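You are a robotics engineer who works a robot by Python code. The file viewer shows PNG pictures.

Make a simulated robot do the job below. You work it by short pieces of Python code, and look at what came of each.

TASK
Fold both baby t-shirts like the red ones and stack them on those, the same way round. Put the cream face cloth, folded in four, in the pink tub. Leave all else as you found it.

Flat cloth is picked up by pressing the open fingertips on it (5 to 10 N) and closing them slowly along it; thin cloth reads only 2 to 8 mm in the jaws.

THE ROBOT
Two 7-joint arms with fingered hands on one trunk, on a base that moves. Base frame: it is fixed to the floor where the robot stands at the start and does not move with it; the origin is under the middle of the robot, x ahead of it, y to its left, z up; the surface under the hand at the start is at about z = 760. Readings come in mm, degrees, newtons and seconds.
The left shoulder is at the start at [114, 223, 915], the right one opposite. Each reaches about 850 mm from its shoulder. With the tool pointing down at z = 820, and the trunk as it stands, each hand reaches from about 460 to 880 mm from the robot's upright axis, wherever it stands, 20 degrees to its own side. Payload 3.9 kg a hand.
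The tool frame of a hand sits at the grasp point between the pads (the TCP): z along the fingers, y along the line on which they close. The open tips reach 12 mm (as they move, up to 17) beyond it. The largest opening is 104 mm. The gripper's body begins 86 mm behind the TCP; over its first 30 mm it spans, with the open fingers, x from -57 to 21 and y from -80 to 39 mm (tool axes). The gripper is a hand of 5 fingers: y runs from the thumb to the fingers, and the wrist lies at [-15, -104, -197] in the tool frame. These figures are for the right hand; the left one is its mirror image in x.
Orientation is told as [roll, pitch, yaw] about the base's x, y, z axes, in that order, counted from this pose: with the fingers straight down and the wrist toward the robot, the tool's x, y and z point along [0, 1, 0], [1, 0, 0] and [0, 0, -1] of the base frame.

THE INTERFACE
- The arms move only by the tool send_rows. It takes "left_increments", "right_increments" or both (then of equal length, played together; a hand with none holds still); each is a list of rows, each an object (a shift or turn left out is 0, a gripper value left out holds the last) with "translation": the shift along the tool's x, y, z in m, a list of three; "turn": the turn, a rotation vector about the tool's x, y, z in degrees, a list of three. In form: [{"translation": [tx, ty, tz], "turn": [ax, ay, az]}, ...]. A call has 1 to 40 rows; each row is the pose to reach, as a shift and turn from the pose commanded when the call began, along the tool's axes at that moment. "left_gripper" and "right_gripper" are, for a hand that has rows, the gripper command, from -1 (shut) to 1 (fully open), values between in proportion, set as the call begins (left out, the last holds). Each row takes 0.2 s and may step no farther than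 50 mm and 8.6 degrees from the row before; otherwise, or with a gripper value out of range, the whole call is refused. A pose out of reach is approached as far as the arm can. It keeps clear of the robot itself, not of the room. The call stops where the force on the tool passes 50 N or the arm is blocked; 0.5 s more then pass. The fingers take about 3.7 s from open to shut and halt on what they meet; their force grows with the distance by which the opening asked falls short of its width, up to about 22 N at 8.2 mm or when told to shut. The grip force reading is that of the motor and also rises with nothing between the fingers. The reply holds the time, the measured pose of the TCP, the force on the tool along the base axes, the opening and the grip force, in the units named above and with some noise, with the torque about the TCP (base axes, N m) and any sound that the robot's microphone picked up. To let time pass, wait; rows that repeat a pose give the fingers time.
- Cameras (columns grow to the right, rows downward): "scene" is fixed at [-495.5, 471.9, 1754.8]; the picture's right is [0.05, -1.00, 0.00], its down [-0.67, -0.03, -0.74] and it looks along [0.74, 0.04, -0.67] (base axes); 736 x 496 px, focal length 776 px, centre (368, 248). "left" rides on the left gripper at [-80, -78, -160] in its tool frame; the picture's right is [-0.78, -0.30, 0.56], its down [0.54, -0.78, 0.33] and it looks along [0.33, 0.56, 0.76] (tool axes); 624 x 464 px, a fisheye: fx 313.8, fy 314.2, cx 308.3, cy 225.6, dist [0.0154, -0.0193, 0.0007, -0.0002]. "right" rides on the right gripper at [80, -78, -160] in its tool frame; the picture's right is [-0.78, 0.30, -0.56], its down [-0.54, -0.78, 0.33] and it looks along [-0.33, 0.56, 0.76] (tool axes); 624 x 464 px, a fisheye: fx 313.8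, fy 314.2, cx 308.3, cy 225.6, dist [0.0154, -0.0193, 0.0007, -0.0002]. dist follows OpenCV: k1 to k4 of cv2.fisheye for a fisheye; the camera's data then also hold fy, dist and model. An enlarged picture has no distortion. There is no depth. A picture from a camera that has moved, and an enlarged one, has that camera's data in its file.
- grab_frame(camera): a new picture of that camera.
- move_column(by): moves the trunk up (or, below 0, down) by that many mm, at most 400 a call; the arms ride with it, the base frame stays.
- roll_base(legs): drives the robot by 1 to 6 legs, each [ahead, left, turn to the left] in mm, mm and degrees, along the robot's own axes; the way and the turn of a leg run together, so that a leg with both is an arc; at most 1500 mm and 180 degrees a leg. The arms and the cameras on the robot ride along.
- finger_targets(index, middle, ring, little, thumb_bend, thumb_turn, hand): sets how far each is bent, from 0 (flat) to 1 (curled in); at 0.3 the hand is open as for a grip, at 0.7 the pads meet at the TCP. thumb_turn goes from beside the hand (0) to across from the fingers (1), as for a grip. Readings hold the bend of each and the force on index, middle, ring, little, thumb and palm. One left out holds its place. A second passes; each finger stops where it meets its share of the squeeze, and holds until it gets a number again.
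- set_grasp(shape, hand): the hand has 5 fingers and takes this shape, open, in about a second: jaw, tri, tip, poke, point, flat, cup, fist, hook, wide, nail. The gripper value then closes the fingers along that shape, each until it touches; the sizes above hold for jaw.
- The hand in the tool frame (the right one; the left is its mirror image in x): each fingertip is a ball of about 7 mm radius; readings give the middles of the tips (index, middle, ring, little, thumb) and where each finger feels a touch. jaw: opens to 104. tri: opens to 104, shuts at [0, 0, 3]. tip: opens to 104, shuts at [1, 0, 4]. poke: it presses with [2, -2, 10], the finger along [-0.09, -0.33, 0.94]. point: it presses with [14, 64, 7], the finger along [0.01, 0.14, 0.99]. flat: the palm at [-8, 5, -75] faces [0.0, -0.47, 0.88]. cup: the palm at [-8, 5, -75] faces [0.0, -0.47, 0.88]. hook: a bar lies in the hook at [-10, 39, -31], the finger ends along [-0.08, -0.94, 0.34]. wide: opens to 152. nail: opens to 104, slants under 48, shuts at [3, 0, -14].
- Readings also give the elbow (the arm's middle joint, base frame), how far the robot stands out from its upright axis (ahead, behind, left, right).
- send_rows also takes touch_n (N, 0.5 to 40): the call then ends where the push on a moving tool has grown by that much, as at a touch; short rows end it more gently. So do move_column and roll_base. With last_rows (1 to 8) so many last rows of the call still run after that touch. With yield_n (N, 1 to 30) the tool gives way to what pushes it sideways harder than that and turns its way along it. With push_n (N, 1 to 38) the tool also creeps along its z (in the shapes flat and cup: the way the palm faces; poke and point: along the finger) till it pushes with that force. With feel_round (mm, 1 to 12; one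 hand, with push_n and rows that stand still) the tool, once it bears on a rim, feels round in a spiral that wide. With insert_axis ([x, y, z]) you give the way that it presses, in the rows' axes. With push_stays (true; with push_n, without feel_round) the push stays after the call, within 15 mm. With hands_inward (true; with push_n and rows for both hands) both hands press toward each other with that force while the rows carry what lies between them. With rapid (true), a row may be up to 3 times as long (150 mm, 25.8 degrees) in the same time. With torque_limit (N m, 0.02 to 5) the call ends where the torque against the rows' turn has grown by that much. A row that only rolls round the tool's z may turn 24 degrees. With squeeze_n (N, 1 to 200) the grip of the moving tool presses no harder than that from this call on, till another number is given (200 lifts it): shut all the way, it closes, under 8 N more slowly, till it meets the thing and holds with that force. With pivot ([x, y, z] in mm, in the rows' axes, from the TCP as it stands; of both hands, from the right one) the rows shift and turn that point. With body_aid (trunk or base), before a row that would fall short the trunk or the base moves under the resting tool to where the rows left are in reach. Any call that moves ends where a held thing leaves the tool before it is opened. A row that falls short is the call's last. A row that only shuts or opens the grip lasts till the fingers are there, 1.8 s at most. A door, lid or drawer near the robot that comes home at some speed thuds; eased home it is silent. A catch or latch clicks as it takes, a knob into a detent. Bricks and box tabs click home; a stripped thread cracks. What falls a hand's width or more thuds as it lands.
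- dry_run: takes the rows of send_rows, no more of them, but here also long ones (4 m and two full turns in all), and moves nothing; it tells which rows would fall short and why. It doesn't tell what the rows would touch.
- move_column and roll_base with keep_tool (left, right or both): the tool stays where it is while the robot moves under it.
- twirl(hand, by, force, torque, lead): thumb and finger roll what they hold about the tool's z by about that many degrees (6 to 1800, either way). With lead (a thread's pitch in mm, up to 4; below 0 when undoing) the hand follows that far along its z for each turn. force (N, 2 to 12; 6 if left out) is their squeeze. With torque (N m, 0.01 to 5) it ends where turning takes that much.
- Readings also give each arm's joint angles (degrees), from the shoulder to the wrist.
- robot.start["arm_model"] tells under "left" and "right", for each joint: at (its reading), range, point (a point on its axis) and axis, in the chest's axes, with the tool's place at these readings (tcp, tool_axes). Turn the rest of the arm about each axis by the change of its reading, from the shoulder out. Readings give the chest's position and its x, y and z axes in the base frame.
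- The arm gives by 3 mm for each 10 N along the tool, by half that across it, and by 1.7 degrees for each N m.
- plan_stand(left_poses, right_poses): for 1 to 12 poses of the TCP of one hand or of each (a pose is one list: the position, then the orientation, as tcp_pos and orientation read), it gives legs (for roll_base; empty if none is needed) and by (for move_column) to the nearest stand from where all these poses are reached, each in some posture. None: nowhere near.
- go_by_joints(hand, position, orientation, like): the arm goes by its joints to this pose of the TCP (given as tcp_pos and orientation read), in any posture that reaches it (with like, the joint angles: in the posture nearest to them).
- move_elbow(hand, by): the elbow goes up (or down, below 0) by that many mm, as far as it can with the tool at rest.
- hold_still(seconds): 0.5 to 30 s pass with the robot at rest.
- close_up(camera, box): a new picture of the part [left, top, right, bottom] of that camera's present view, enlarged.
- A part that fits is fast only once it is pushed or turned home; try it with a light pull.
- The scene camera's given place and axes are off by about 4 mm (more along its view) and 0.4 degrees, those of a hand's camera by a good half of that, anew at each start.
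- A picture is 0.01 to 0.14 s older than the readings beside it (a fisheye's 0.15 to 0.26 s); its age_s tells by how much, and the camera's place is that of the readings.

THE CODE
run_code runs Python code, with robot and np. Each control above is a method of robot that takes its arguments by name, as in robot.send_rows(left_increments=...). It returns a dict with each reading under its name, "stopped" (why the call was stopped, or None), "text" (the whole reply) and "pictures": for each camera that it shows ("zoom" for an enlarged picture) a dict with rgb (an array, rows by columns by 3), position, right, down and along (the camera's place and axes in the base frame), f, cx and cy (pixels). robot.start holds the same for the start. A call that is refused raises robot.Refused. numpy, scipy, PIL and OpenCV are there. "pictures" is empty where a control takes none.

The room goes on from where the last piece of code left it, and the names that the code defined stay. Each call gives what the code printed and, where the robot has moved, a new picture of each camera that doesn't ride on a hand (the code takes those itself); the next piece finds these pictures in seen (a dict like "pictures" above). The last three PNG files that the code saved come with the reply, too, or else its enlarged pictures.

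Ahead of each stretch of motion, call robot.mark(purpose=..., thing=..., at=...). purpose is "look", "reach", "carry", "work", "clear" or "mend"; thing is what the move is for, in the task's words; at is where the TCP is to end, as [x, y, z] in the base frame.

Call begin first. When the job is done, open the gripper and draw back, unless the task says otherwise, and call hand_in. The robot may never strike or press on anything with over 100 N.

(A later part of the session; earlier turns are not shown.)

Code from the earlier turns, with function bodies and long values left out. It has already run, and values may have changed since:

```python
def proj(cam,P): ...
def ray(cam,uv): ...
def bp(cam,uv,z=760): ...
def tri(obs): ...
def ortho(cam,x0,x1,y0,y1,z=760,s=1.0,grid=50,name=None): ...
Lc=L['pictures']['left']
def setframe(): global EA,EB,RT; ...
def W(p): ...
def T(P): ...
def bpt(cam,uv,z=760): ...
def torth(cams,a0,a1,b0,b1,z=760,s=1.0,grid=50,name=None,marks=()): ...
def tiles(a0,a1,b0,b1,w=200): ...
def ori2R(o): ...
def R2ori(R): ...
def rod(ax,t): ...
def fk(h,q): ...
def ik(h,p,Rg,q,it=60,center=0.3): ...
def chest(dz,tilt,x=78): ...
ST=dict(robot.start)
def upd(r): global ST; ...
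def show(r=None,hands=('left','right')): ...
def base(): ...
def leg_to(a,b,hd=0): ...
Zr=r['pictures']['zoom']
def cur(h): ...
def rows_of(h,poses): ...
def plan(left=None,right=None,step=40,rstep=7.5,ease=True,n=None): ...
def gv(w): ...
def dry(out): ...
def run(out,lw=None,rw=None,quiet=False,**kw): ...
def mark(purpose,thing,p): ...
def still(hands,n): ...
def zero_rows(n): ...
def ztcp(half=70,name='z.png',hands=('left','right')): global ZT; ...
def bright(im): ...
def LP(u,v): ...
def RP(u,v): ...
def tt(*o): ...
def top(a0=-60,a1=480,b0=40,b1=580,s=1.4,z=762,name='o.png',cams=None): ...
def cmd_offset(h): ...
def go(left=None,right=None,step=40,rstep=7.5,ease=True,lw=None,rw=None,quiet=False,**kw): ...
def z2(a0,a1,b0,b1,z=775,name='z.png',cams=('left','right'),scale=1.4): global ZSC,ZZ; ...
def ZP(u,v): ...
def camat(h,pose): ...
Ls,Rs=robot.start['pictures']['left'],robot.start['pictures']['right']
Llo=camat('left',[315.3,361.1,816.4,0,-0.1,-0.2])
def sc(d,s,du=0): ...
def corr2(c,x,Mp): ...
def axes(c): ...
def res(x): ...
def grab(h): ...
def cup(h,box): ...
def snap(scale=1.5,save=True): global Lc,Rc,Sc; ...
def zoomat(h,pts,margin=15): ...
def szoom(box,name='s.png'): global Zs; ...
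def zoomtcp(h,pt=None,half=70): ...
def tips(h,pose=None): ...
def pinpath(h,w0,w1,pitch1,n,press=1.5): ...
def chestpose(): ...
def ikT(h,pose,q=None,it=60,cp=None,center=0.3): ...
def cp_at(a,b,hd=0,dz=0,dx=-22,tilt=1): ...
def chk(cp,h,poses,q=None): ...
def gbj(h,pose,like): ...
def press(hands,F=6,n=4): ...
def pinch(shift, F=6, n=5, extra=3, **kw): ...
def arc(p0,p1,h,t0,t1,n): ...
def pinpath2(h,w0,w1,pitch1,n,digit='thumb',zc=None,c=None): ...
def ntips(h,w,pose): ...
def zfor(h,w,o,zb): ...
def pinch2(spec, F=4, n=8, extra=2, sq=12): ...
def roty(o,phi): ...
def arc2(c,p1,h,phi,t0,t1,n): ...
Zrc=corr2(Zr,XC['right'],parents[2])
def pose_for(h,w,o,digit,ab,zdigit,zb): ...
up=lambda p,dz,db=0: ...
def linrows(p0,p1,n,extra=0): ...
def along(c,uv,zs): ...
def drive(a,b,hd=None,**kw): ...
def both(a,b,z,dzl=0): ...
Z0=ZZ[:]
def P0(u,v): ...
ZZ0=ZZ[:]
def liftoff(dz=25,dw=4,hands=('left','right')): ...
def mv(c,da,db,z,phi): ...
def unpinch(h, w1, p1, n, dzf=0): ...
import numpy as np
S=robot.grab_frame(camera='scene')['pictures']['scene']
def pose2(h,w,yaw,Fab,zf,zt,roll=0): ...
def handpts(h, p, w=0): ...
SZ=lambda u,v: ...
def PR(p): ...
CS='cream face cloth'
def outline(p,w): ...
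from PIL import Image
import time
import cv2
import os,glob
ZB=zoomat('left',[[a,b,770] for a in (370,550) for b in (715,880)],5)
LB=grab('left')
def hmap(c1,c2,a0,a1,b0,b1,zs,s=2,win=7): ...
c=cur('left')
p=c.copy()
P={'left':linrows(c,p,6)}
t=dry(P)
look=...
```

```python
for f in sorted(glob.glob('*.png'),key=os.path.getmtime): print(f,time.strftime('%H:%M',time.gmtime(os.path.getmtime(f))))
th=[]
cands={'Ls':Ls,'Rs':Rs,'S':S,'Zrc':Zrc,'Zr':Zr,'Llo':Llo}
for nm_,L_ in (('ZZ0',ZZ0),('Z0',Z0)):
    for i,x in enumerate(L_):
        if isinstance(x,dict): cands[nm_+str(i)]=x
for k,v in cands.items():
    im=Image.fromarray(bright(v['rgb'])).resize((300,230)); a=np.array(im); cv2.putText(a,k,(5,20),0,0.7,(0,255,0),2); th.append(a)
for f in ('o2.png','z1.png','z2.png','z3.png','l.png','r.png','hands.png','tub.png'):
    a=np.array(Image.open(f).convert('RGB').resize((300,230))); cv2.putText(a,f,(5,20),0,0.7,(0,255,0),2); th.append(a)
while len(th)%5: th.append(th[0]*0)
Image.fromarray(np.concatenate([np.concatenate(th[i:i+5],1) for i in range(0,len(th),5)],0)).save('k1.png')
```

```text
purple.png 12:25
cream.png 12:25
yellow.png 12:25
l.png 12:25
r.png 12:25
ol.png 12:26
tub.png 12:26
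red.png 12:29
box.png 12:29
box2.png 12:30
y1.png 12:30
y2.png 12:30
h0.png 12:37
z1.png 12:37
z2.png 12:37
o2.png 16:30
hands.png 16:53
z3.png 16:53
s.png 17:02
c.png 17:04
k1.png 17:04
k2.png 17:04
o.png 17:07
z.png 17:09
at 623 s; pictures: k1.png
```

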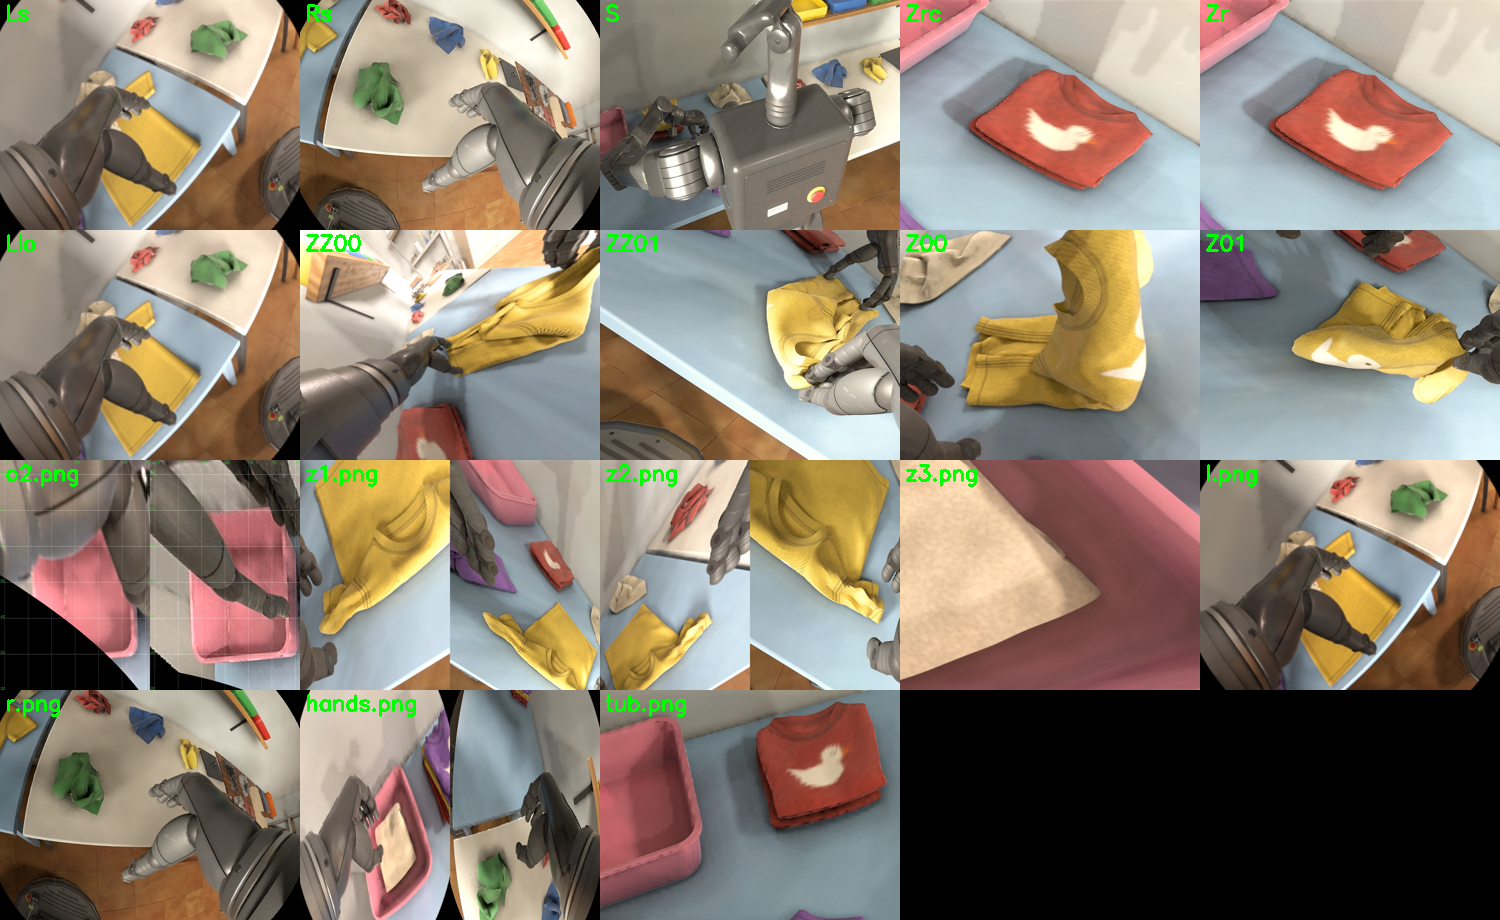

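```python
import re
c=cur('left')
hov=pose_for('left',28,[0,-6,0],'fingers',(456,800),'thumb',790)
w1=c+np.array([-9,0,1,0,0,0]); w2=c+np.array([-11,-2,13,0,-5,-1])
print(np.round(hov,1),outline(hov,28).tolist())
mark('mend',CS,hov)
r=go(left=[w1],step=4,quiet=True)
r=go(left=[w2,hov],step=10,rstep=6,lw=28)
look()
z2(415,480,725,880,z=772,name='z3.png',cams=('left',),scale=1.8)
```

```text
[434.7 797.5 802.2   0.   -6.    0. ] [[464.0, 798.0, 805.0], [476.0, 798.0, 832.0], [481.0, 798.0, 857.0], [481.0, 854.0, 857.0], [476.0, 798.0, 893.0], [460.0, 798.0, 935.0], [406.0, 798.0, 799.0], [387.0, 798.0, 822.0], [368.0, 798.0, 845.0], [346.0, 798.0, 883.0], [340.0, 718.0, 953.0]]
t 626.0 stopped None
left tab [434.3 797.3 801.8] ori [ 0.  -6.2  0.2] F [-0.6, 0.2, 0.8] w 28.8 gf 0.1 ff [0.0, 0.1, 0.1, 0.1, 0.0, 0.1] q [32, 55, -38, 75, 57, -38, 7]
at 626 s; pictures: scene, z.png, z3.png
```

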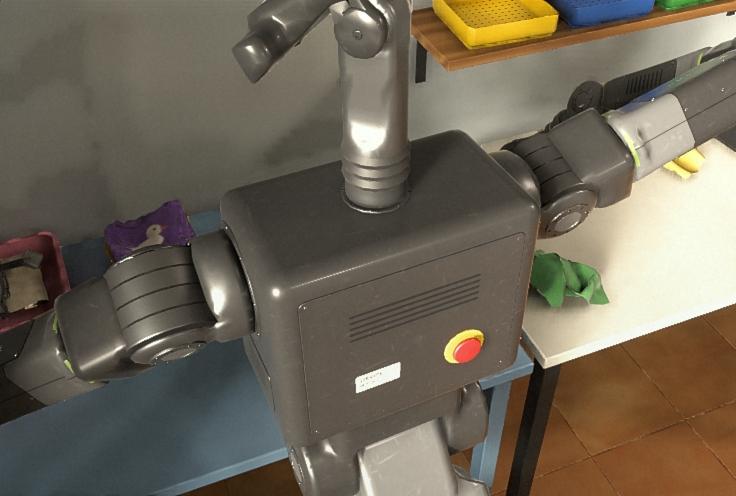

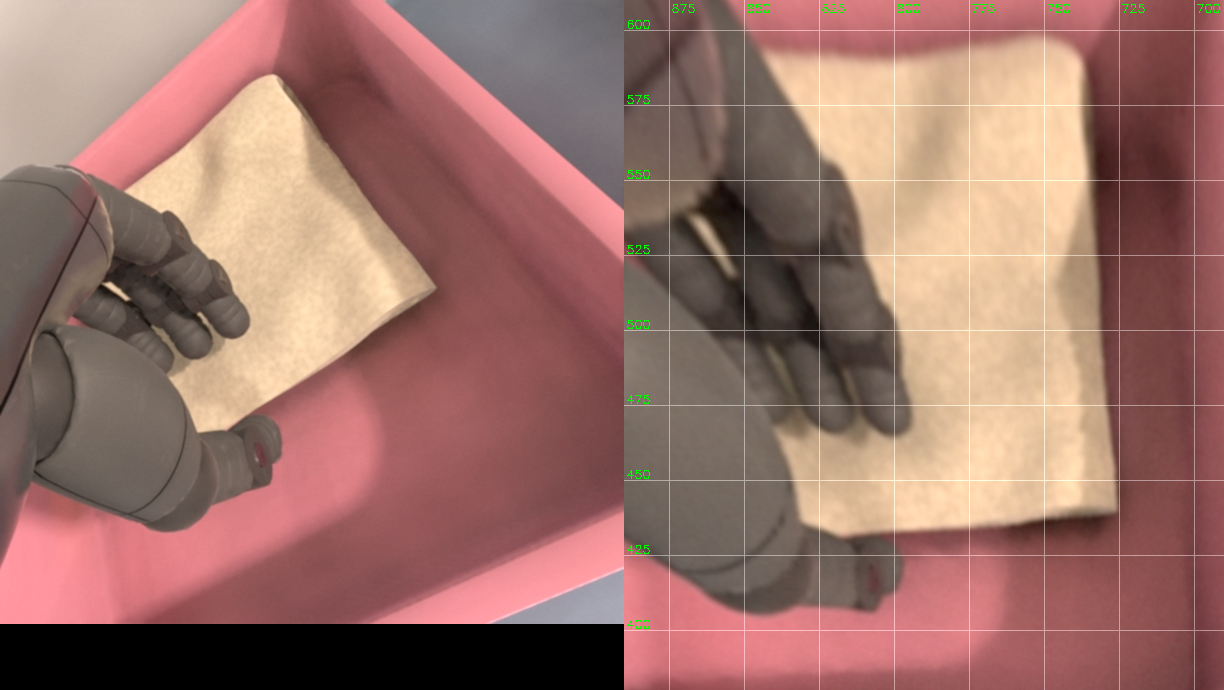

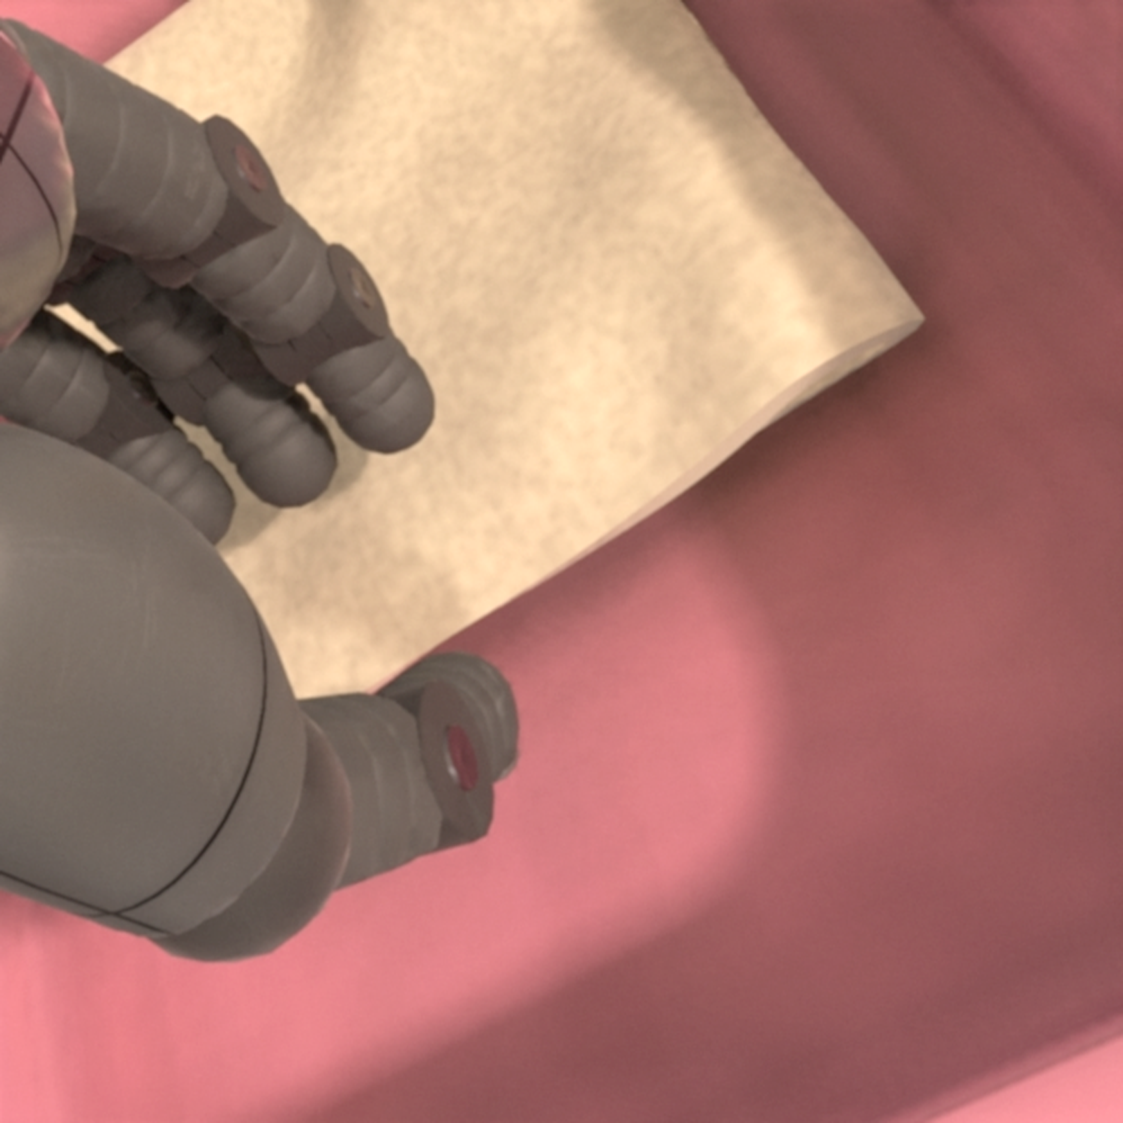

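```python
pl=pose_for('left',21,[0,-7.5,1.5],'fingers',(451,799),'thumb',772)
print(np.round(pl,1),np.round(ntips('left',21,pl),1).tolist(),outline(pl,21)[6:10].tolist())
mark('mend',CS,pl)
r=go(left=[pl],step=6,lw=21,quiet=True,touch_n=5)
r=press(['left'],F=6,n=4); show(r,('left',))
print(np.round(ntips('left',ST['left_grip_width'],cur('left')),1))
z2(415,480,725,880,z=772,name='z3.png',cams=('left',),scale=1.5)
```

```text
[433.2 796.  784.3   0.   -7.5   1.5] [[451.2, 790.5, 782.6], [450.8, 807.5, 782.6], [450.9, 824.0, 786.4], [449.8, 839.5, 798.8], [415.8, 795.6, 779.0]] [[408.0, 795.0, 781.0], [387.0, 795.0, 804.0], [366.0, 794.0, 826.0], [342.0, 794.0, 863.0]]
t 628.4 stopped None
left tab [433.6 795.7 782.7] ori [ 0.1 -7.6  1.7] F [-0.6, 0.1, 4.5] w 20.2 gf 0.0 ff [0.1, 0.1, 0.0, 0.1, 0.1, 0.1] q [29, 54, -37, 74, 53, -34, 10]
[[451.3 790.3 781. ]
 [450.7 807.2 781. ]
 [450.8 823.7 784.8]
 [449.7 839.2 797.2]
 [416.6 795.2 777.4]]
at 628 s; pictures: scene, z3.png
```

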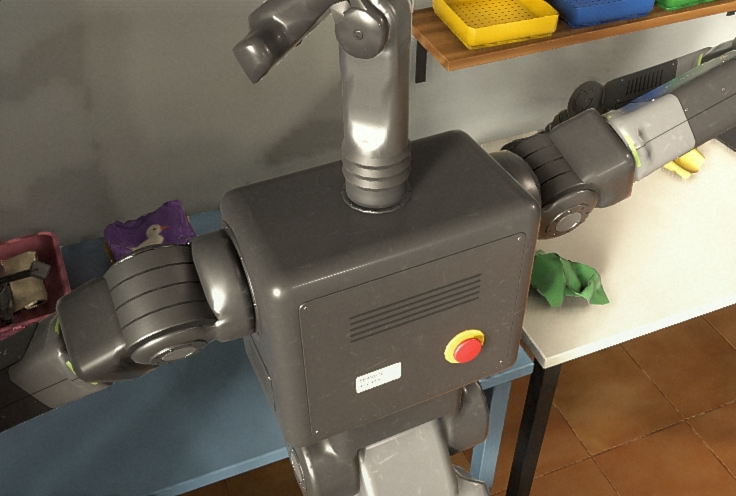

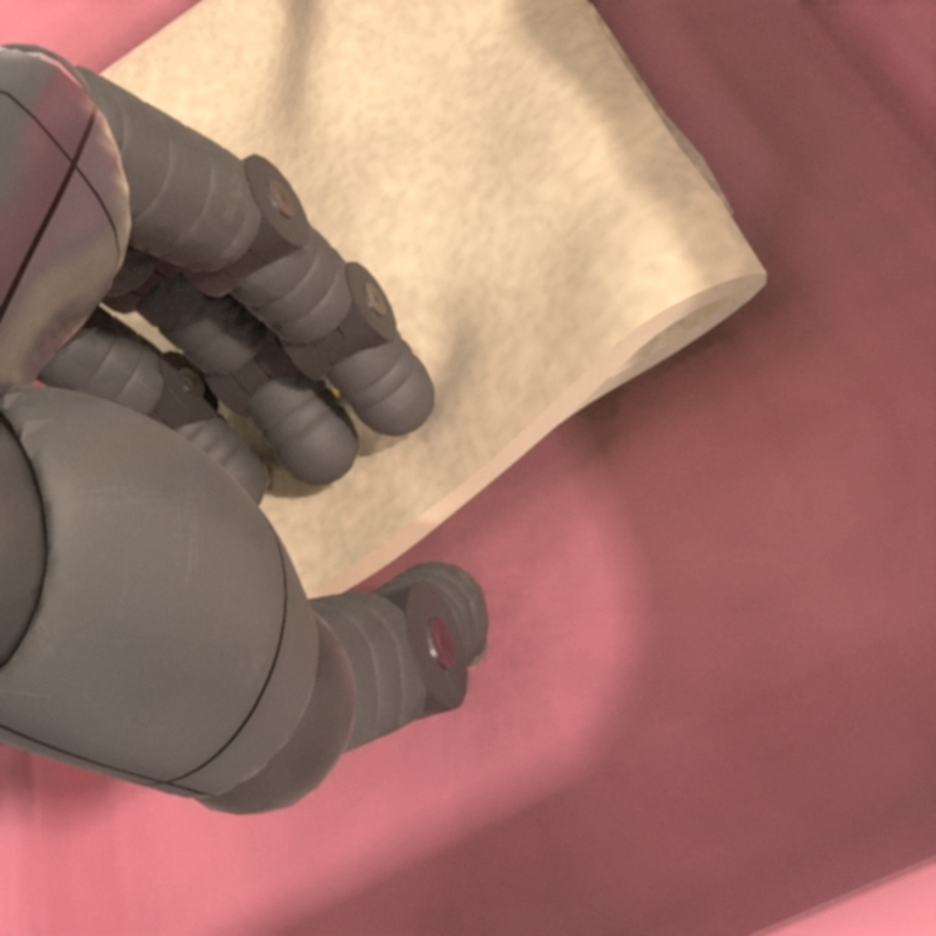

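```python
r=pinch2({'left':('fingers',-16)},F=6,n=5,extra=2,sq=16)
print(np.round(ntips('left',ST['left_grip_width'],cur('left')),1), ST['left_fingertips'])
z2(415,480,725,880,z=772,name='z3.png',cams=('left',),scale=1.5)
```

```text
t 630.4 stopped None
left tab [447.2 796.5 784. ] ori [ -0.  -15.9   1.4] F [-1.2, -0.3, 4.1] w 0.0 gf 16.0 ff [0.0, 0.1, 0.0, 0.0, 0.0, 0.1] q [26, 53, -35, 73, 50, -24, 10]
[[455.1 790.7 782.1]
 [454.7 807.7 782.1]
 [454.3 824.2 785.9]
 [451.5 839.7 798. ]
 [440.8 796.4 779.1]] [[-9.9, 0.1, 2.9], [12.2, 4.4, 5.5], [27.3, 0.2, 1.2], [42.0, 2.7, -12.4], [-0.4, -2.0, 4.0]]
at 631 s; pictures: scene, z3.png
```

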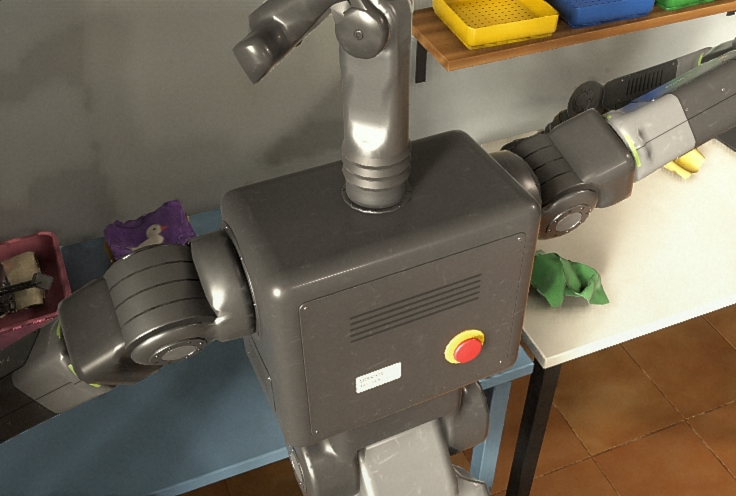

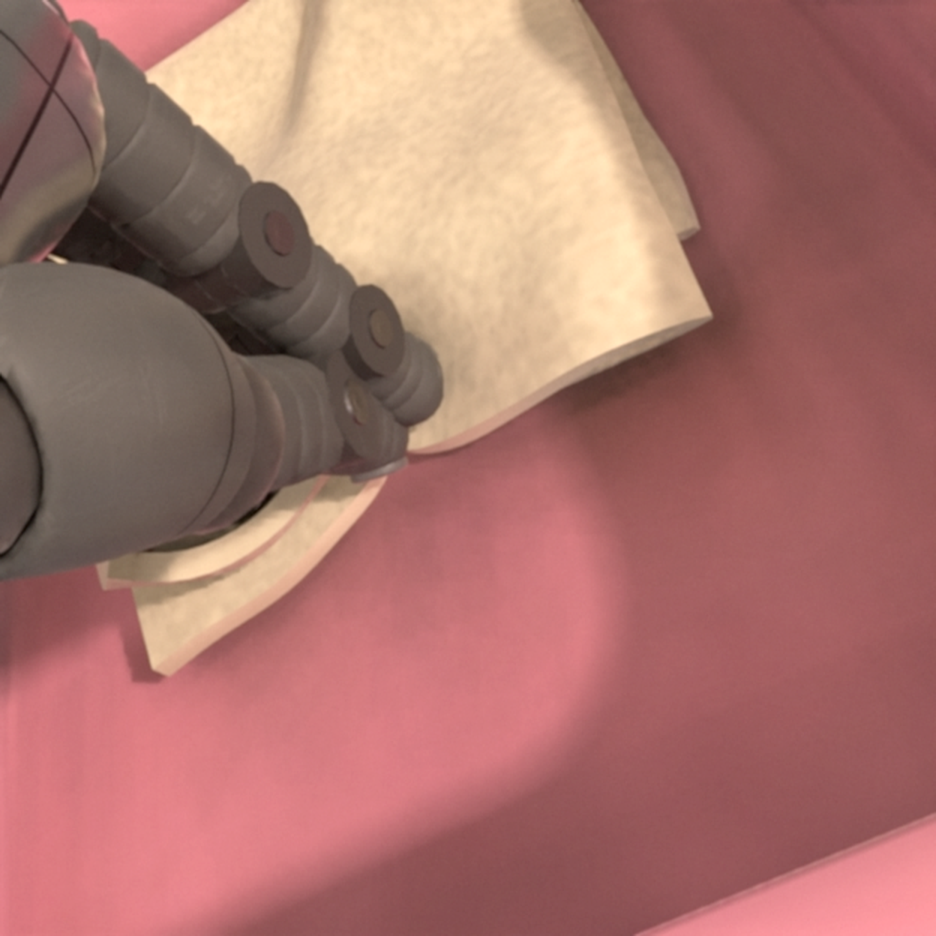

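```python
ztcp(45,hands=('left',))
szoom([0,240,75,330],name='s.png')
```

```text
at 631 s; pictures: z.png, s.png
```

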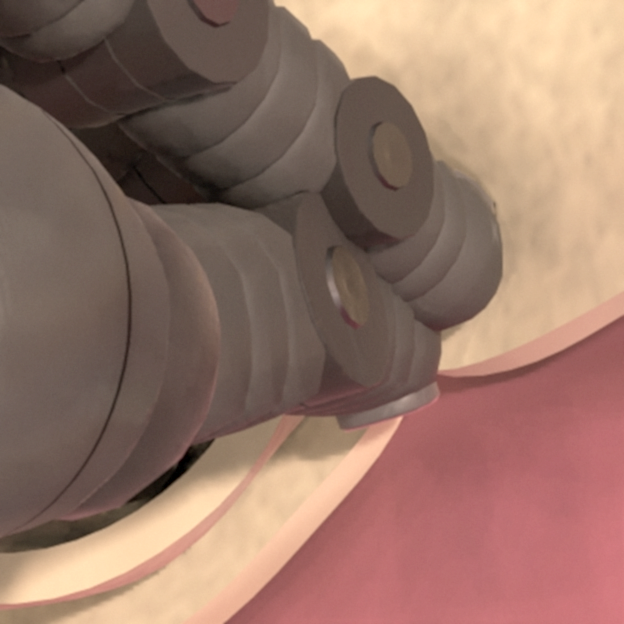

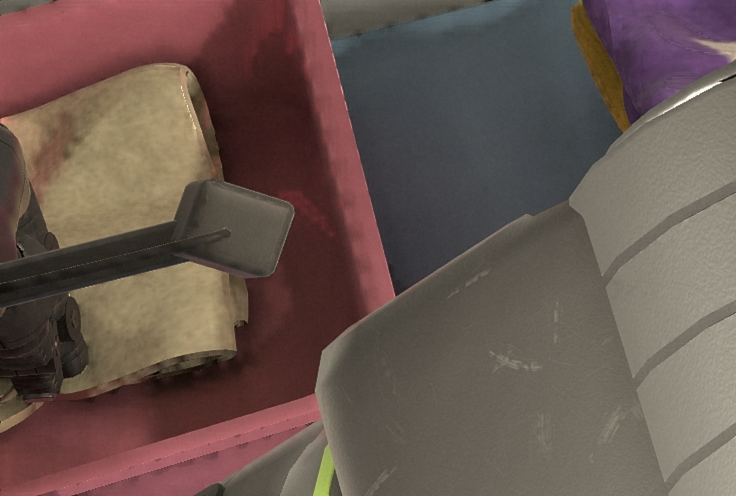

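```python
c=cur('left'); p=c+np.array([3,0,20,0,0,0])
r=run({'left':linrows(c,p,4)})
print(ST['left_fingertips'])
z2(415,480,725,880,z=785,name='z3.png',cams=('left',),scale=1.5)
szoom([0,240,75,330],name='s.png')
```

```text
t 632.1 stopped None
left tab [450.4 796.9 801.4] ori [ -0.1 -15.8   1.5] F [-0.8, 0.2, 0.6] w 0.0 gf 15.4 ff [0.0, 0.1, 0.0, 0.0, 0.0, 0.0] q [27, 54, -34, 75, 50, -27, 11]
[[-7.7, 0.9, 4.2], [12.2, 4.4, 5.5], [27.2, -0.7, 1.2], [42.0, 2.7, -12.4], [1.2, -1.8, 4.0]]
at 632 s; pictures: scene, z3.png, s.png
```

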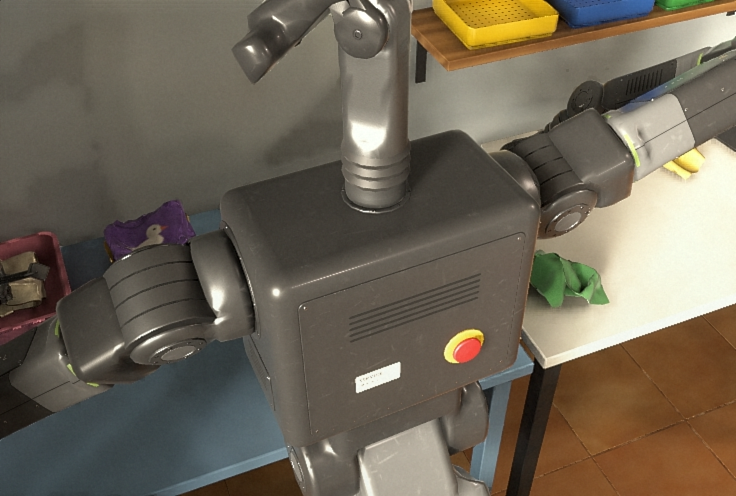

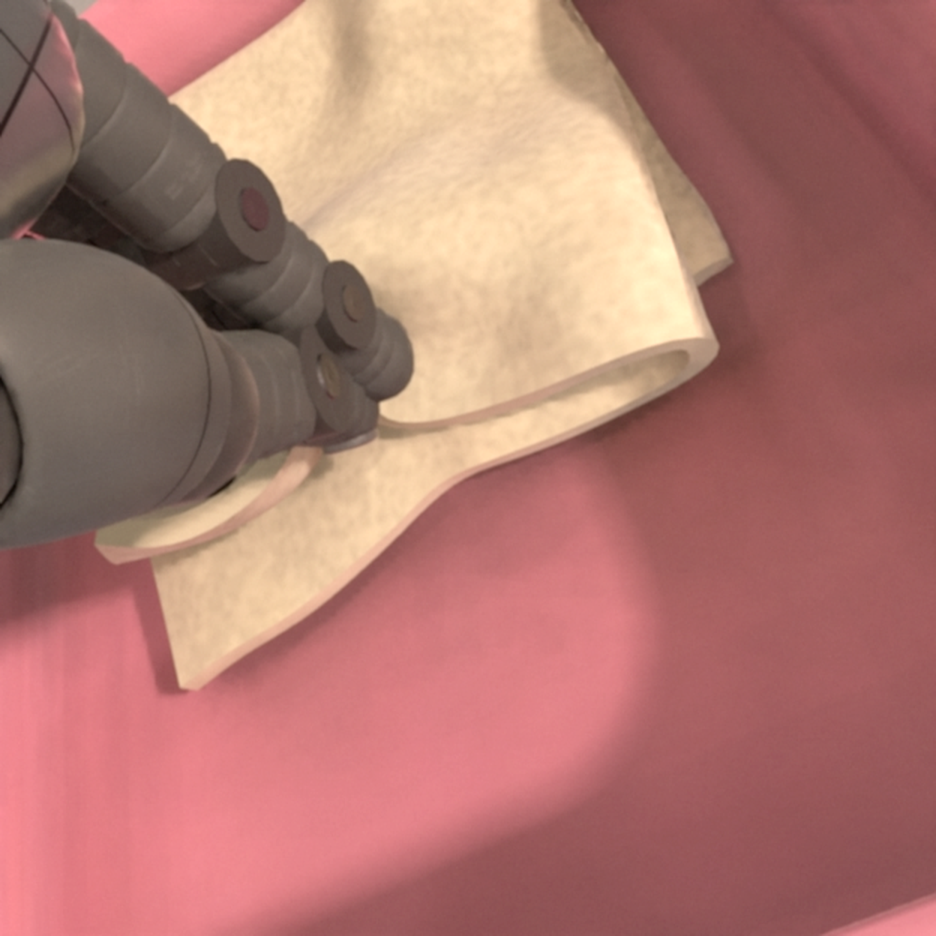

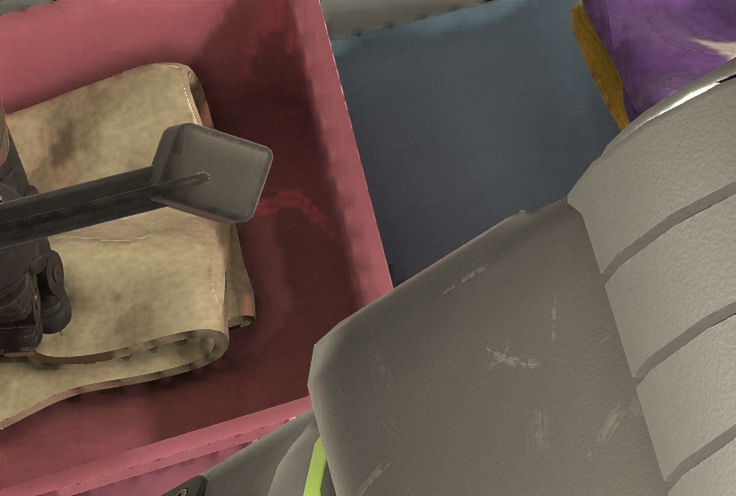

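```python
for nm_,uv,zz in (('bottom R',(732,260),(772,776)),('top R',(718,348),(778,786)),('2nd L',(190,688),(769,773)),('2nd mid',(460,480),(770,776)),('1st L',(110,555),(785,795))):
    print(nm_,[np.round(bpt(*ZP(*uv),z=z),1).tolist() for z in zz])
tt(ZP(732,260),SZ(254,318)); tt(ZP(716,346),SZ(229,340))
```

```text
bottom R [[455.0, 731.2, 772.0], [452.1, 730.7, 776.0]]
top R [[437.6, 738.4, 778.0], [432.5, 737.1, 786.0]]
2nd L [[428.4, 854.1, 769.0], [426.2, 850.7, 773.0]]
2nd mid [[442.0, 789.4, 770.0], [438.1, 786.6, 776.0]]
1st L [[451.8, 859.4, 785.0], [444.1, 849.7, 795.0]]
[458. 731. 768.] [0.3 0.3]
[436. 738. 781.] [0.6 0.6]
at 632 s; pictures: none, as the robot has not moved
```

```python
c=cur('left')
hv=pose_for('left',40,[0,-8,1.5],'fingers',(465,797),'thumb',780)
print(np.round(hv,1),np.round(ntips('left',40,hv),1).tolist(),outline(hv,40)[6:10].tolist())
mark('mend',CS,hv)
r=run({'left':linrows(c,hv,7)},lw=40)
z2(415,500,725,880,z=775,name='z3.png',cams=('left',),scale=1.5)
snap(save=False); top(380,600,700,900,s=3.5,z=773,cams=(Lc,))
```

```text
[437.8 793.8 793.8   0.   -8.    1.5] [[465.2, 788.5, 793.6], [464.8, 805.5, 793.6], [464.8, 822.0, 797.4], [463.7, 837.5, 809.7], [411.0, 793.1, 787.0]] [[403.0, 793.0, 789.0], [385.0, 792.0, 812.0], [367.0, 792.0, 834.0], [346.0, 791.0, 872.0]]
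t 634.0 stopped None
left tab [437.4 793.5 793.7] ori [ 0.1 -8.   1.5] F [-0.6, 0.0, 0.6] w 40.3 gf 0.0 ff [0.0, 0.0, 0.1, 0.0, 0.1, 0.1] q [30, 54, -36, 75, 53, -36, 10]
at 634 s; pictures: scene, z3.png, o.png
```

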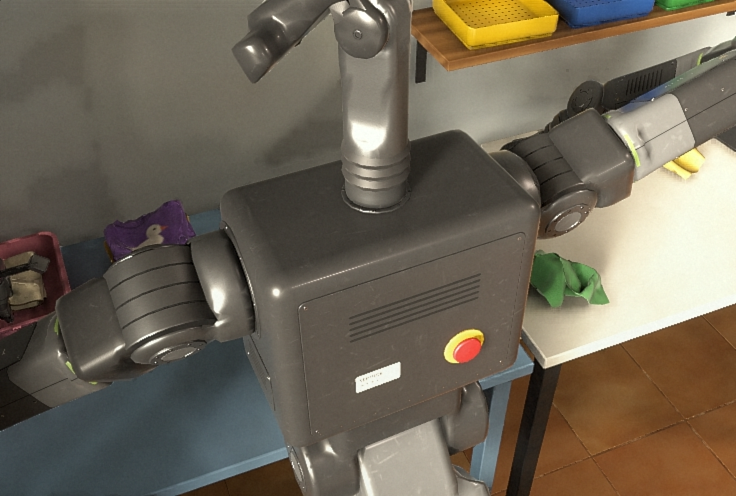

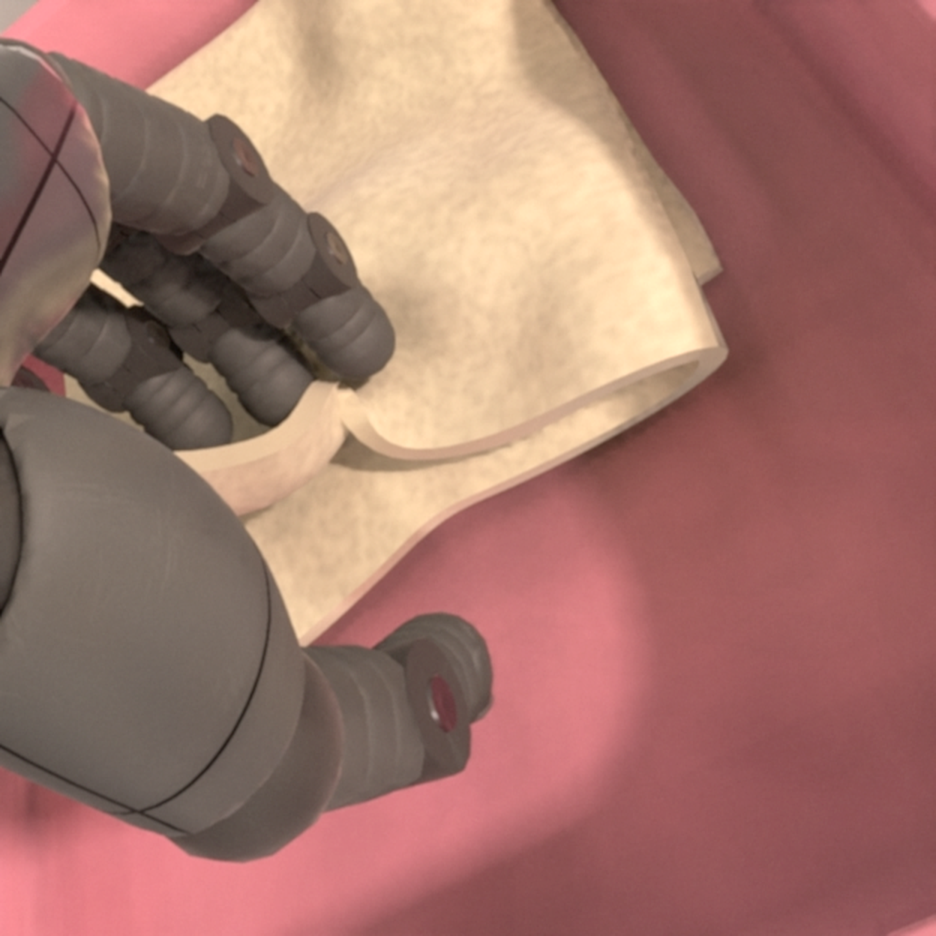

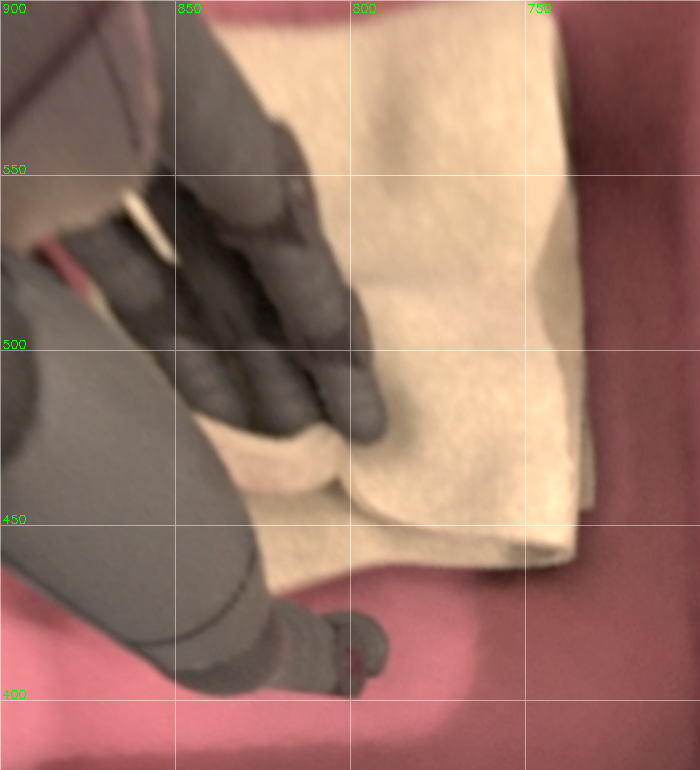

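```python
pl=pose_for('left',40,[0,-8,1.5],'fingers',(468,801),'thumb',772)
r=go(left=[pl],step=4,quiet=True,touch_n=5)
r=press(['left'],F=7,n=5); show(r,('left',))
print(np.round(ntips('left',ST['left_grip_width'],cur('left')),1))
z2(415,500,725,880,z=775,name='z3.png',cams=('left',),scale=1.5)
```

```text
t 636.6 stopped None
left tab [442.4 797.6 782.8] ori [ 0.1 -8.4  1.5] F [-1.4, -0.5, 4.6] w 40.7 gf 0.0 ff [0.0, 0.0, 0.0, 0.0, 0.0, 0.1] q [31, 52, -37, 71, 54, -34, 7]
[[470.2 792.4 782.8]
 [469.7 809.4 782.9]
 [469.7 825.9 786.7]
 [468.5 841.3 799. ]
 [415.3 796.9 775.8]]
at 637 s; pictures: scene, z3.png
```

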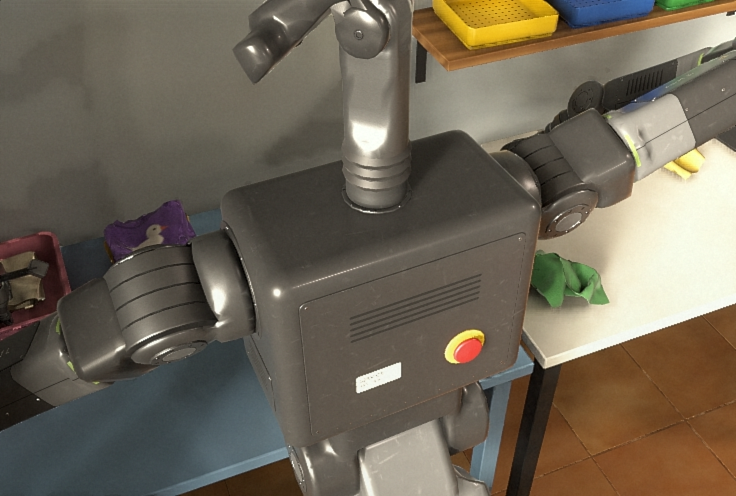

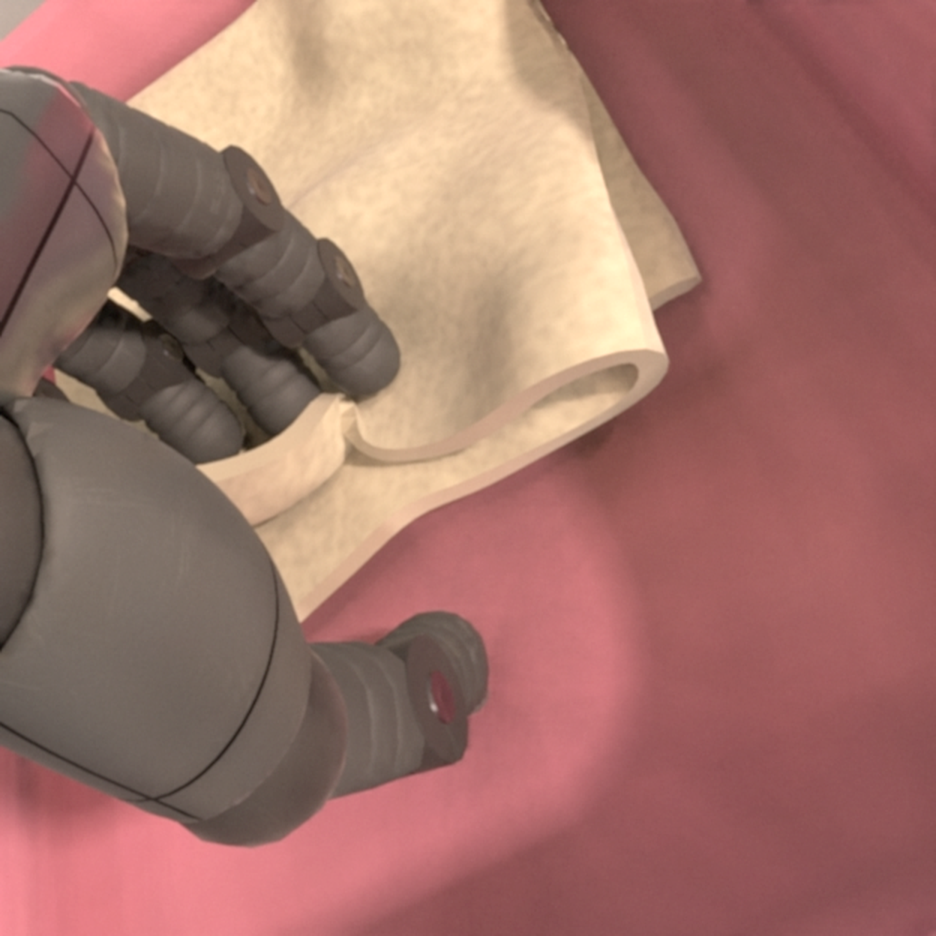

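```python
r=pinch2({'left':('fingers',-21)},F=7,n=7,extra=2,sq=16)
print(np.round(ntips('left',ST['left_grip_width'],cur('left')),1), ST['left_fingertips'])
z2(425,510,725,880,z=778,name='z3.png',cams=('left',),scale=1.5)
szoom([0,240,75,330],name='s.png')
```

```text
t 638.9 stopped None
left tab [467.  798.  785.1] ori [  0.2 -20.9   1.5] F [-1.5, -0.2, 5.9] w 0.0 gf 15.9 ff [0.0, 0.1, 0.0, 0.0, 0.1, 0.1] q [26, 50, -34, 69, 50, -19, 7]
[[475.1 792.3 783.8]
 [474.7 809.3 783.9]
 [473.8 825.7 787.8]
 [469.9 841.1 799.7]
 [461.1 797.9 779.6]] [[-6.1, 6.0, 4.8], [11.3, 5.7, 4.5], [28.3, -0.2, 1.0], [42.5, 1.7, -12.1], [0.2, -9.9, 4.1]]
at 639 s; pictures: scene, z3.png, s.png
```

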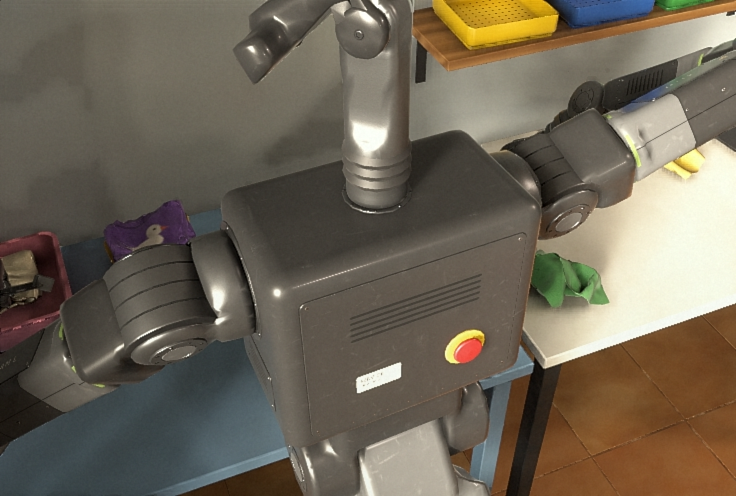

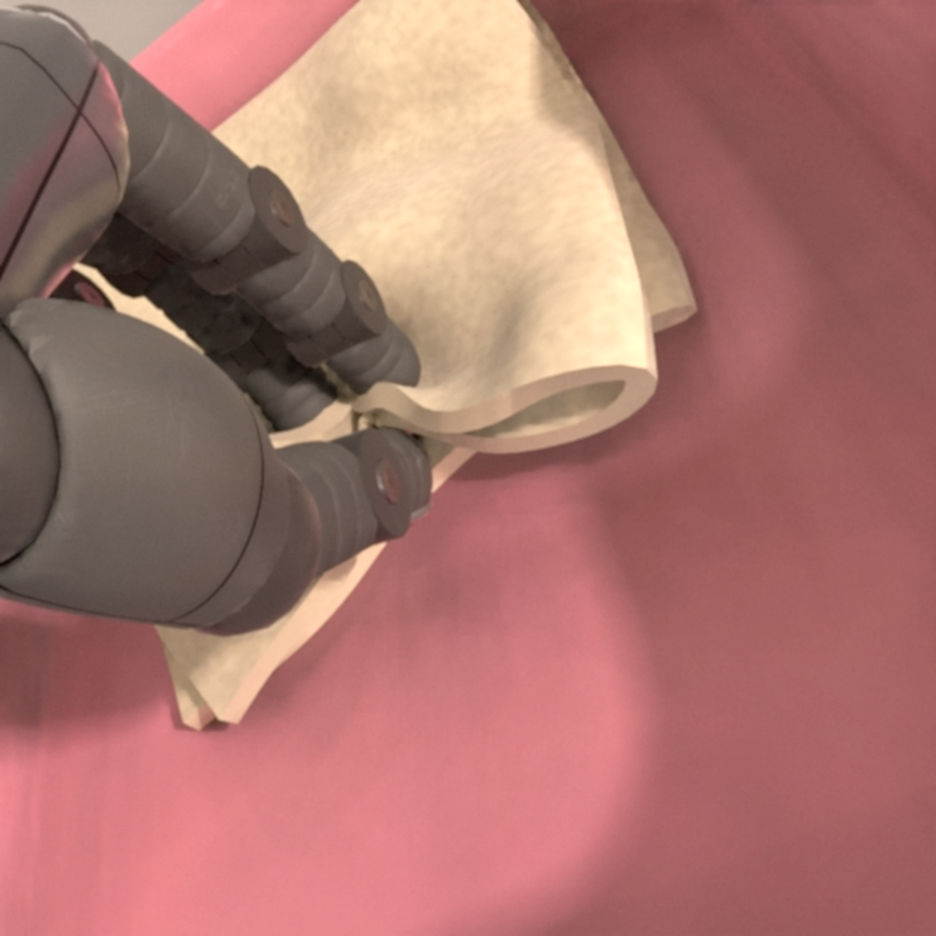

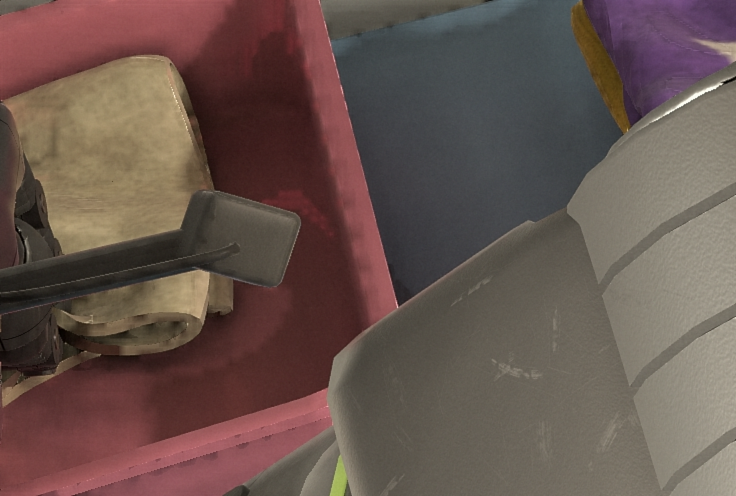

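```python
for nm_,uv,zz in (('bottom R',(694,310),(768,772)),('top R',(655,380),(781,790)),('corner a',(235,720),(769,775)),('corner b',(195,726),(767,771)),('edge mid',(470,455),(770,775))):
    print(nm_,[np.round(bpt(*ZP(*uv),z=z),1).tolist() for z in zz])
tt(ZP(694,310),SZ(234,310)); tt(ZP(656,376),SZ(205,318))
ztcp(45,hands=('left',))
z2(420,470,820,890,z=772,name='z3.png',cams=('left',),scale=1.3)
```

```text
bottom R [[464.7, 738.6, 768.0], [461.2, 737.9, 772.0]]
top R [[445.1, 745.5, 781.0], [437.7, 743.1, 790.0]]
corner a [[431.1, 838.1, 769.0], [427.2, 832.6, 775.0]]
corner b [[434.6, 849.5, 767.0], [431.9, 845.6, 771.0]]
edge mid [[457.8, 783.1, 770.0], [453.6, 780.5, 775.0]]
[466. 738. 767.] [0.9 0.9]
[435. 741. 793.] [0.6 0.6]
at 639 s; pictures: z.png, z3.png
```

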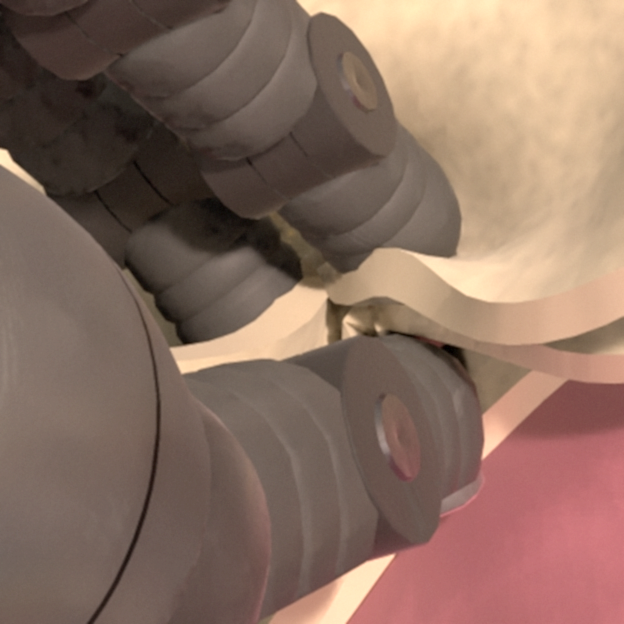

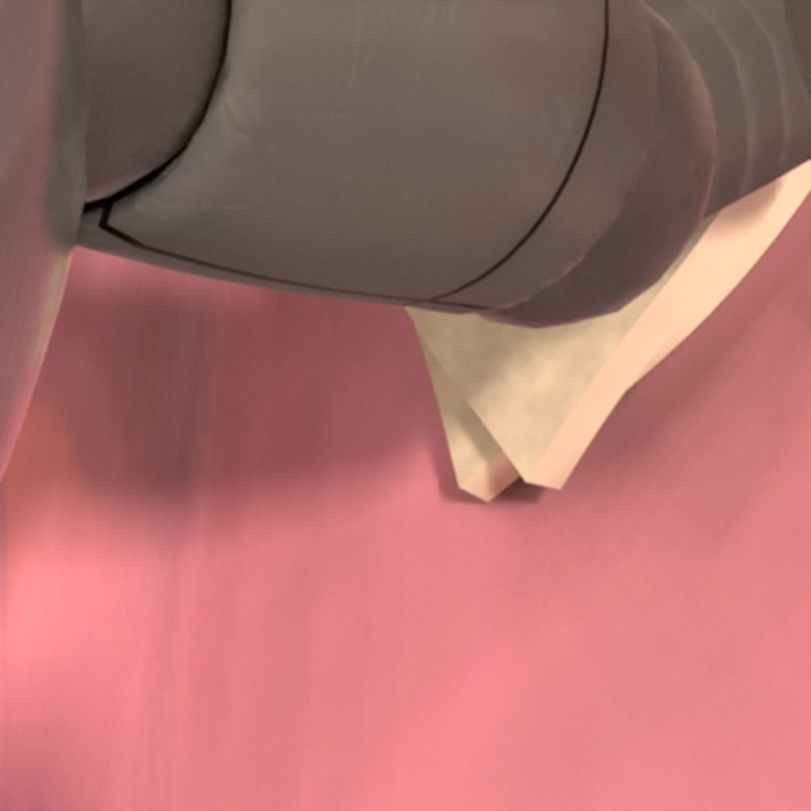

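```python
c=cur('left'); p=np.array([464,798,818,0,-35,1.5])
print(outline(p,8)[6:11].tolist())
mark('mend',CS,p)
r=go(left=[[466,798,802,0,-26,1.5],p],step=8,rstep=4)
print(ST['left_fingertips'])
z2(415,520,720,885,z=780,name='z3.png',cams=('left',),scale=1.7)
szoom([0,240,75,330],name='s.png')
```

```text
[[448.0, 798.0, 807.0], [419.0, 797.0, 817.0], [387.0, 796.0, 825.0], [347.0, 795.0, 846.0], [310.0, 714.0, 904.0]]
t 641.3 stopped None
left tab [464.9 797.8 813.9] ori [ -0.5 -34.7   1.7] F [-1.1, 0.8, 0.7] w 0.0 gf 15.6 ff [0.0, 0.1, 0.1, 0.0, 0.1, 0.1] q [16, 48, -23, 74, 42, -6, 10]
[[-7.2, 6.2, 5.7], [11.0, 4.9, 5.1], [28.3, -0.2, 1.0], [42.5, 1.7, -12.1], [0.5, -7.9, 3.0]]
at 642 s; pictures: scene, z3.png, s.png
```

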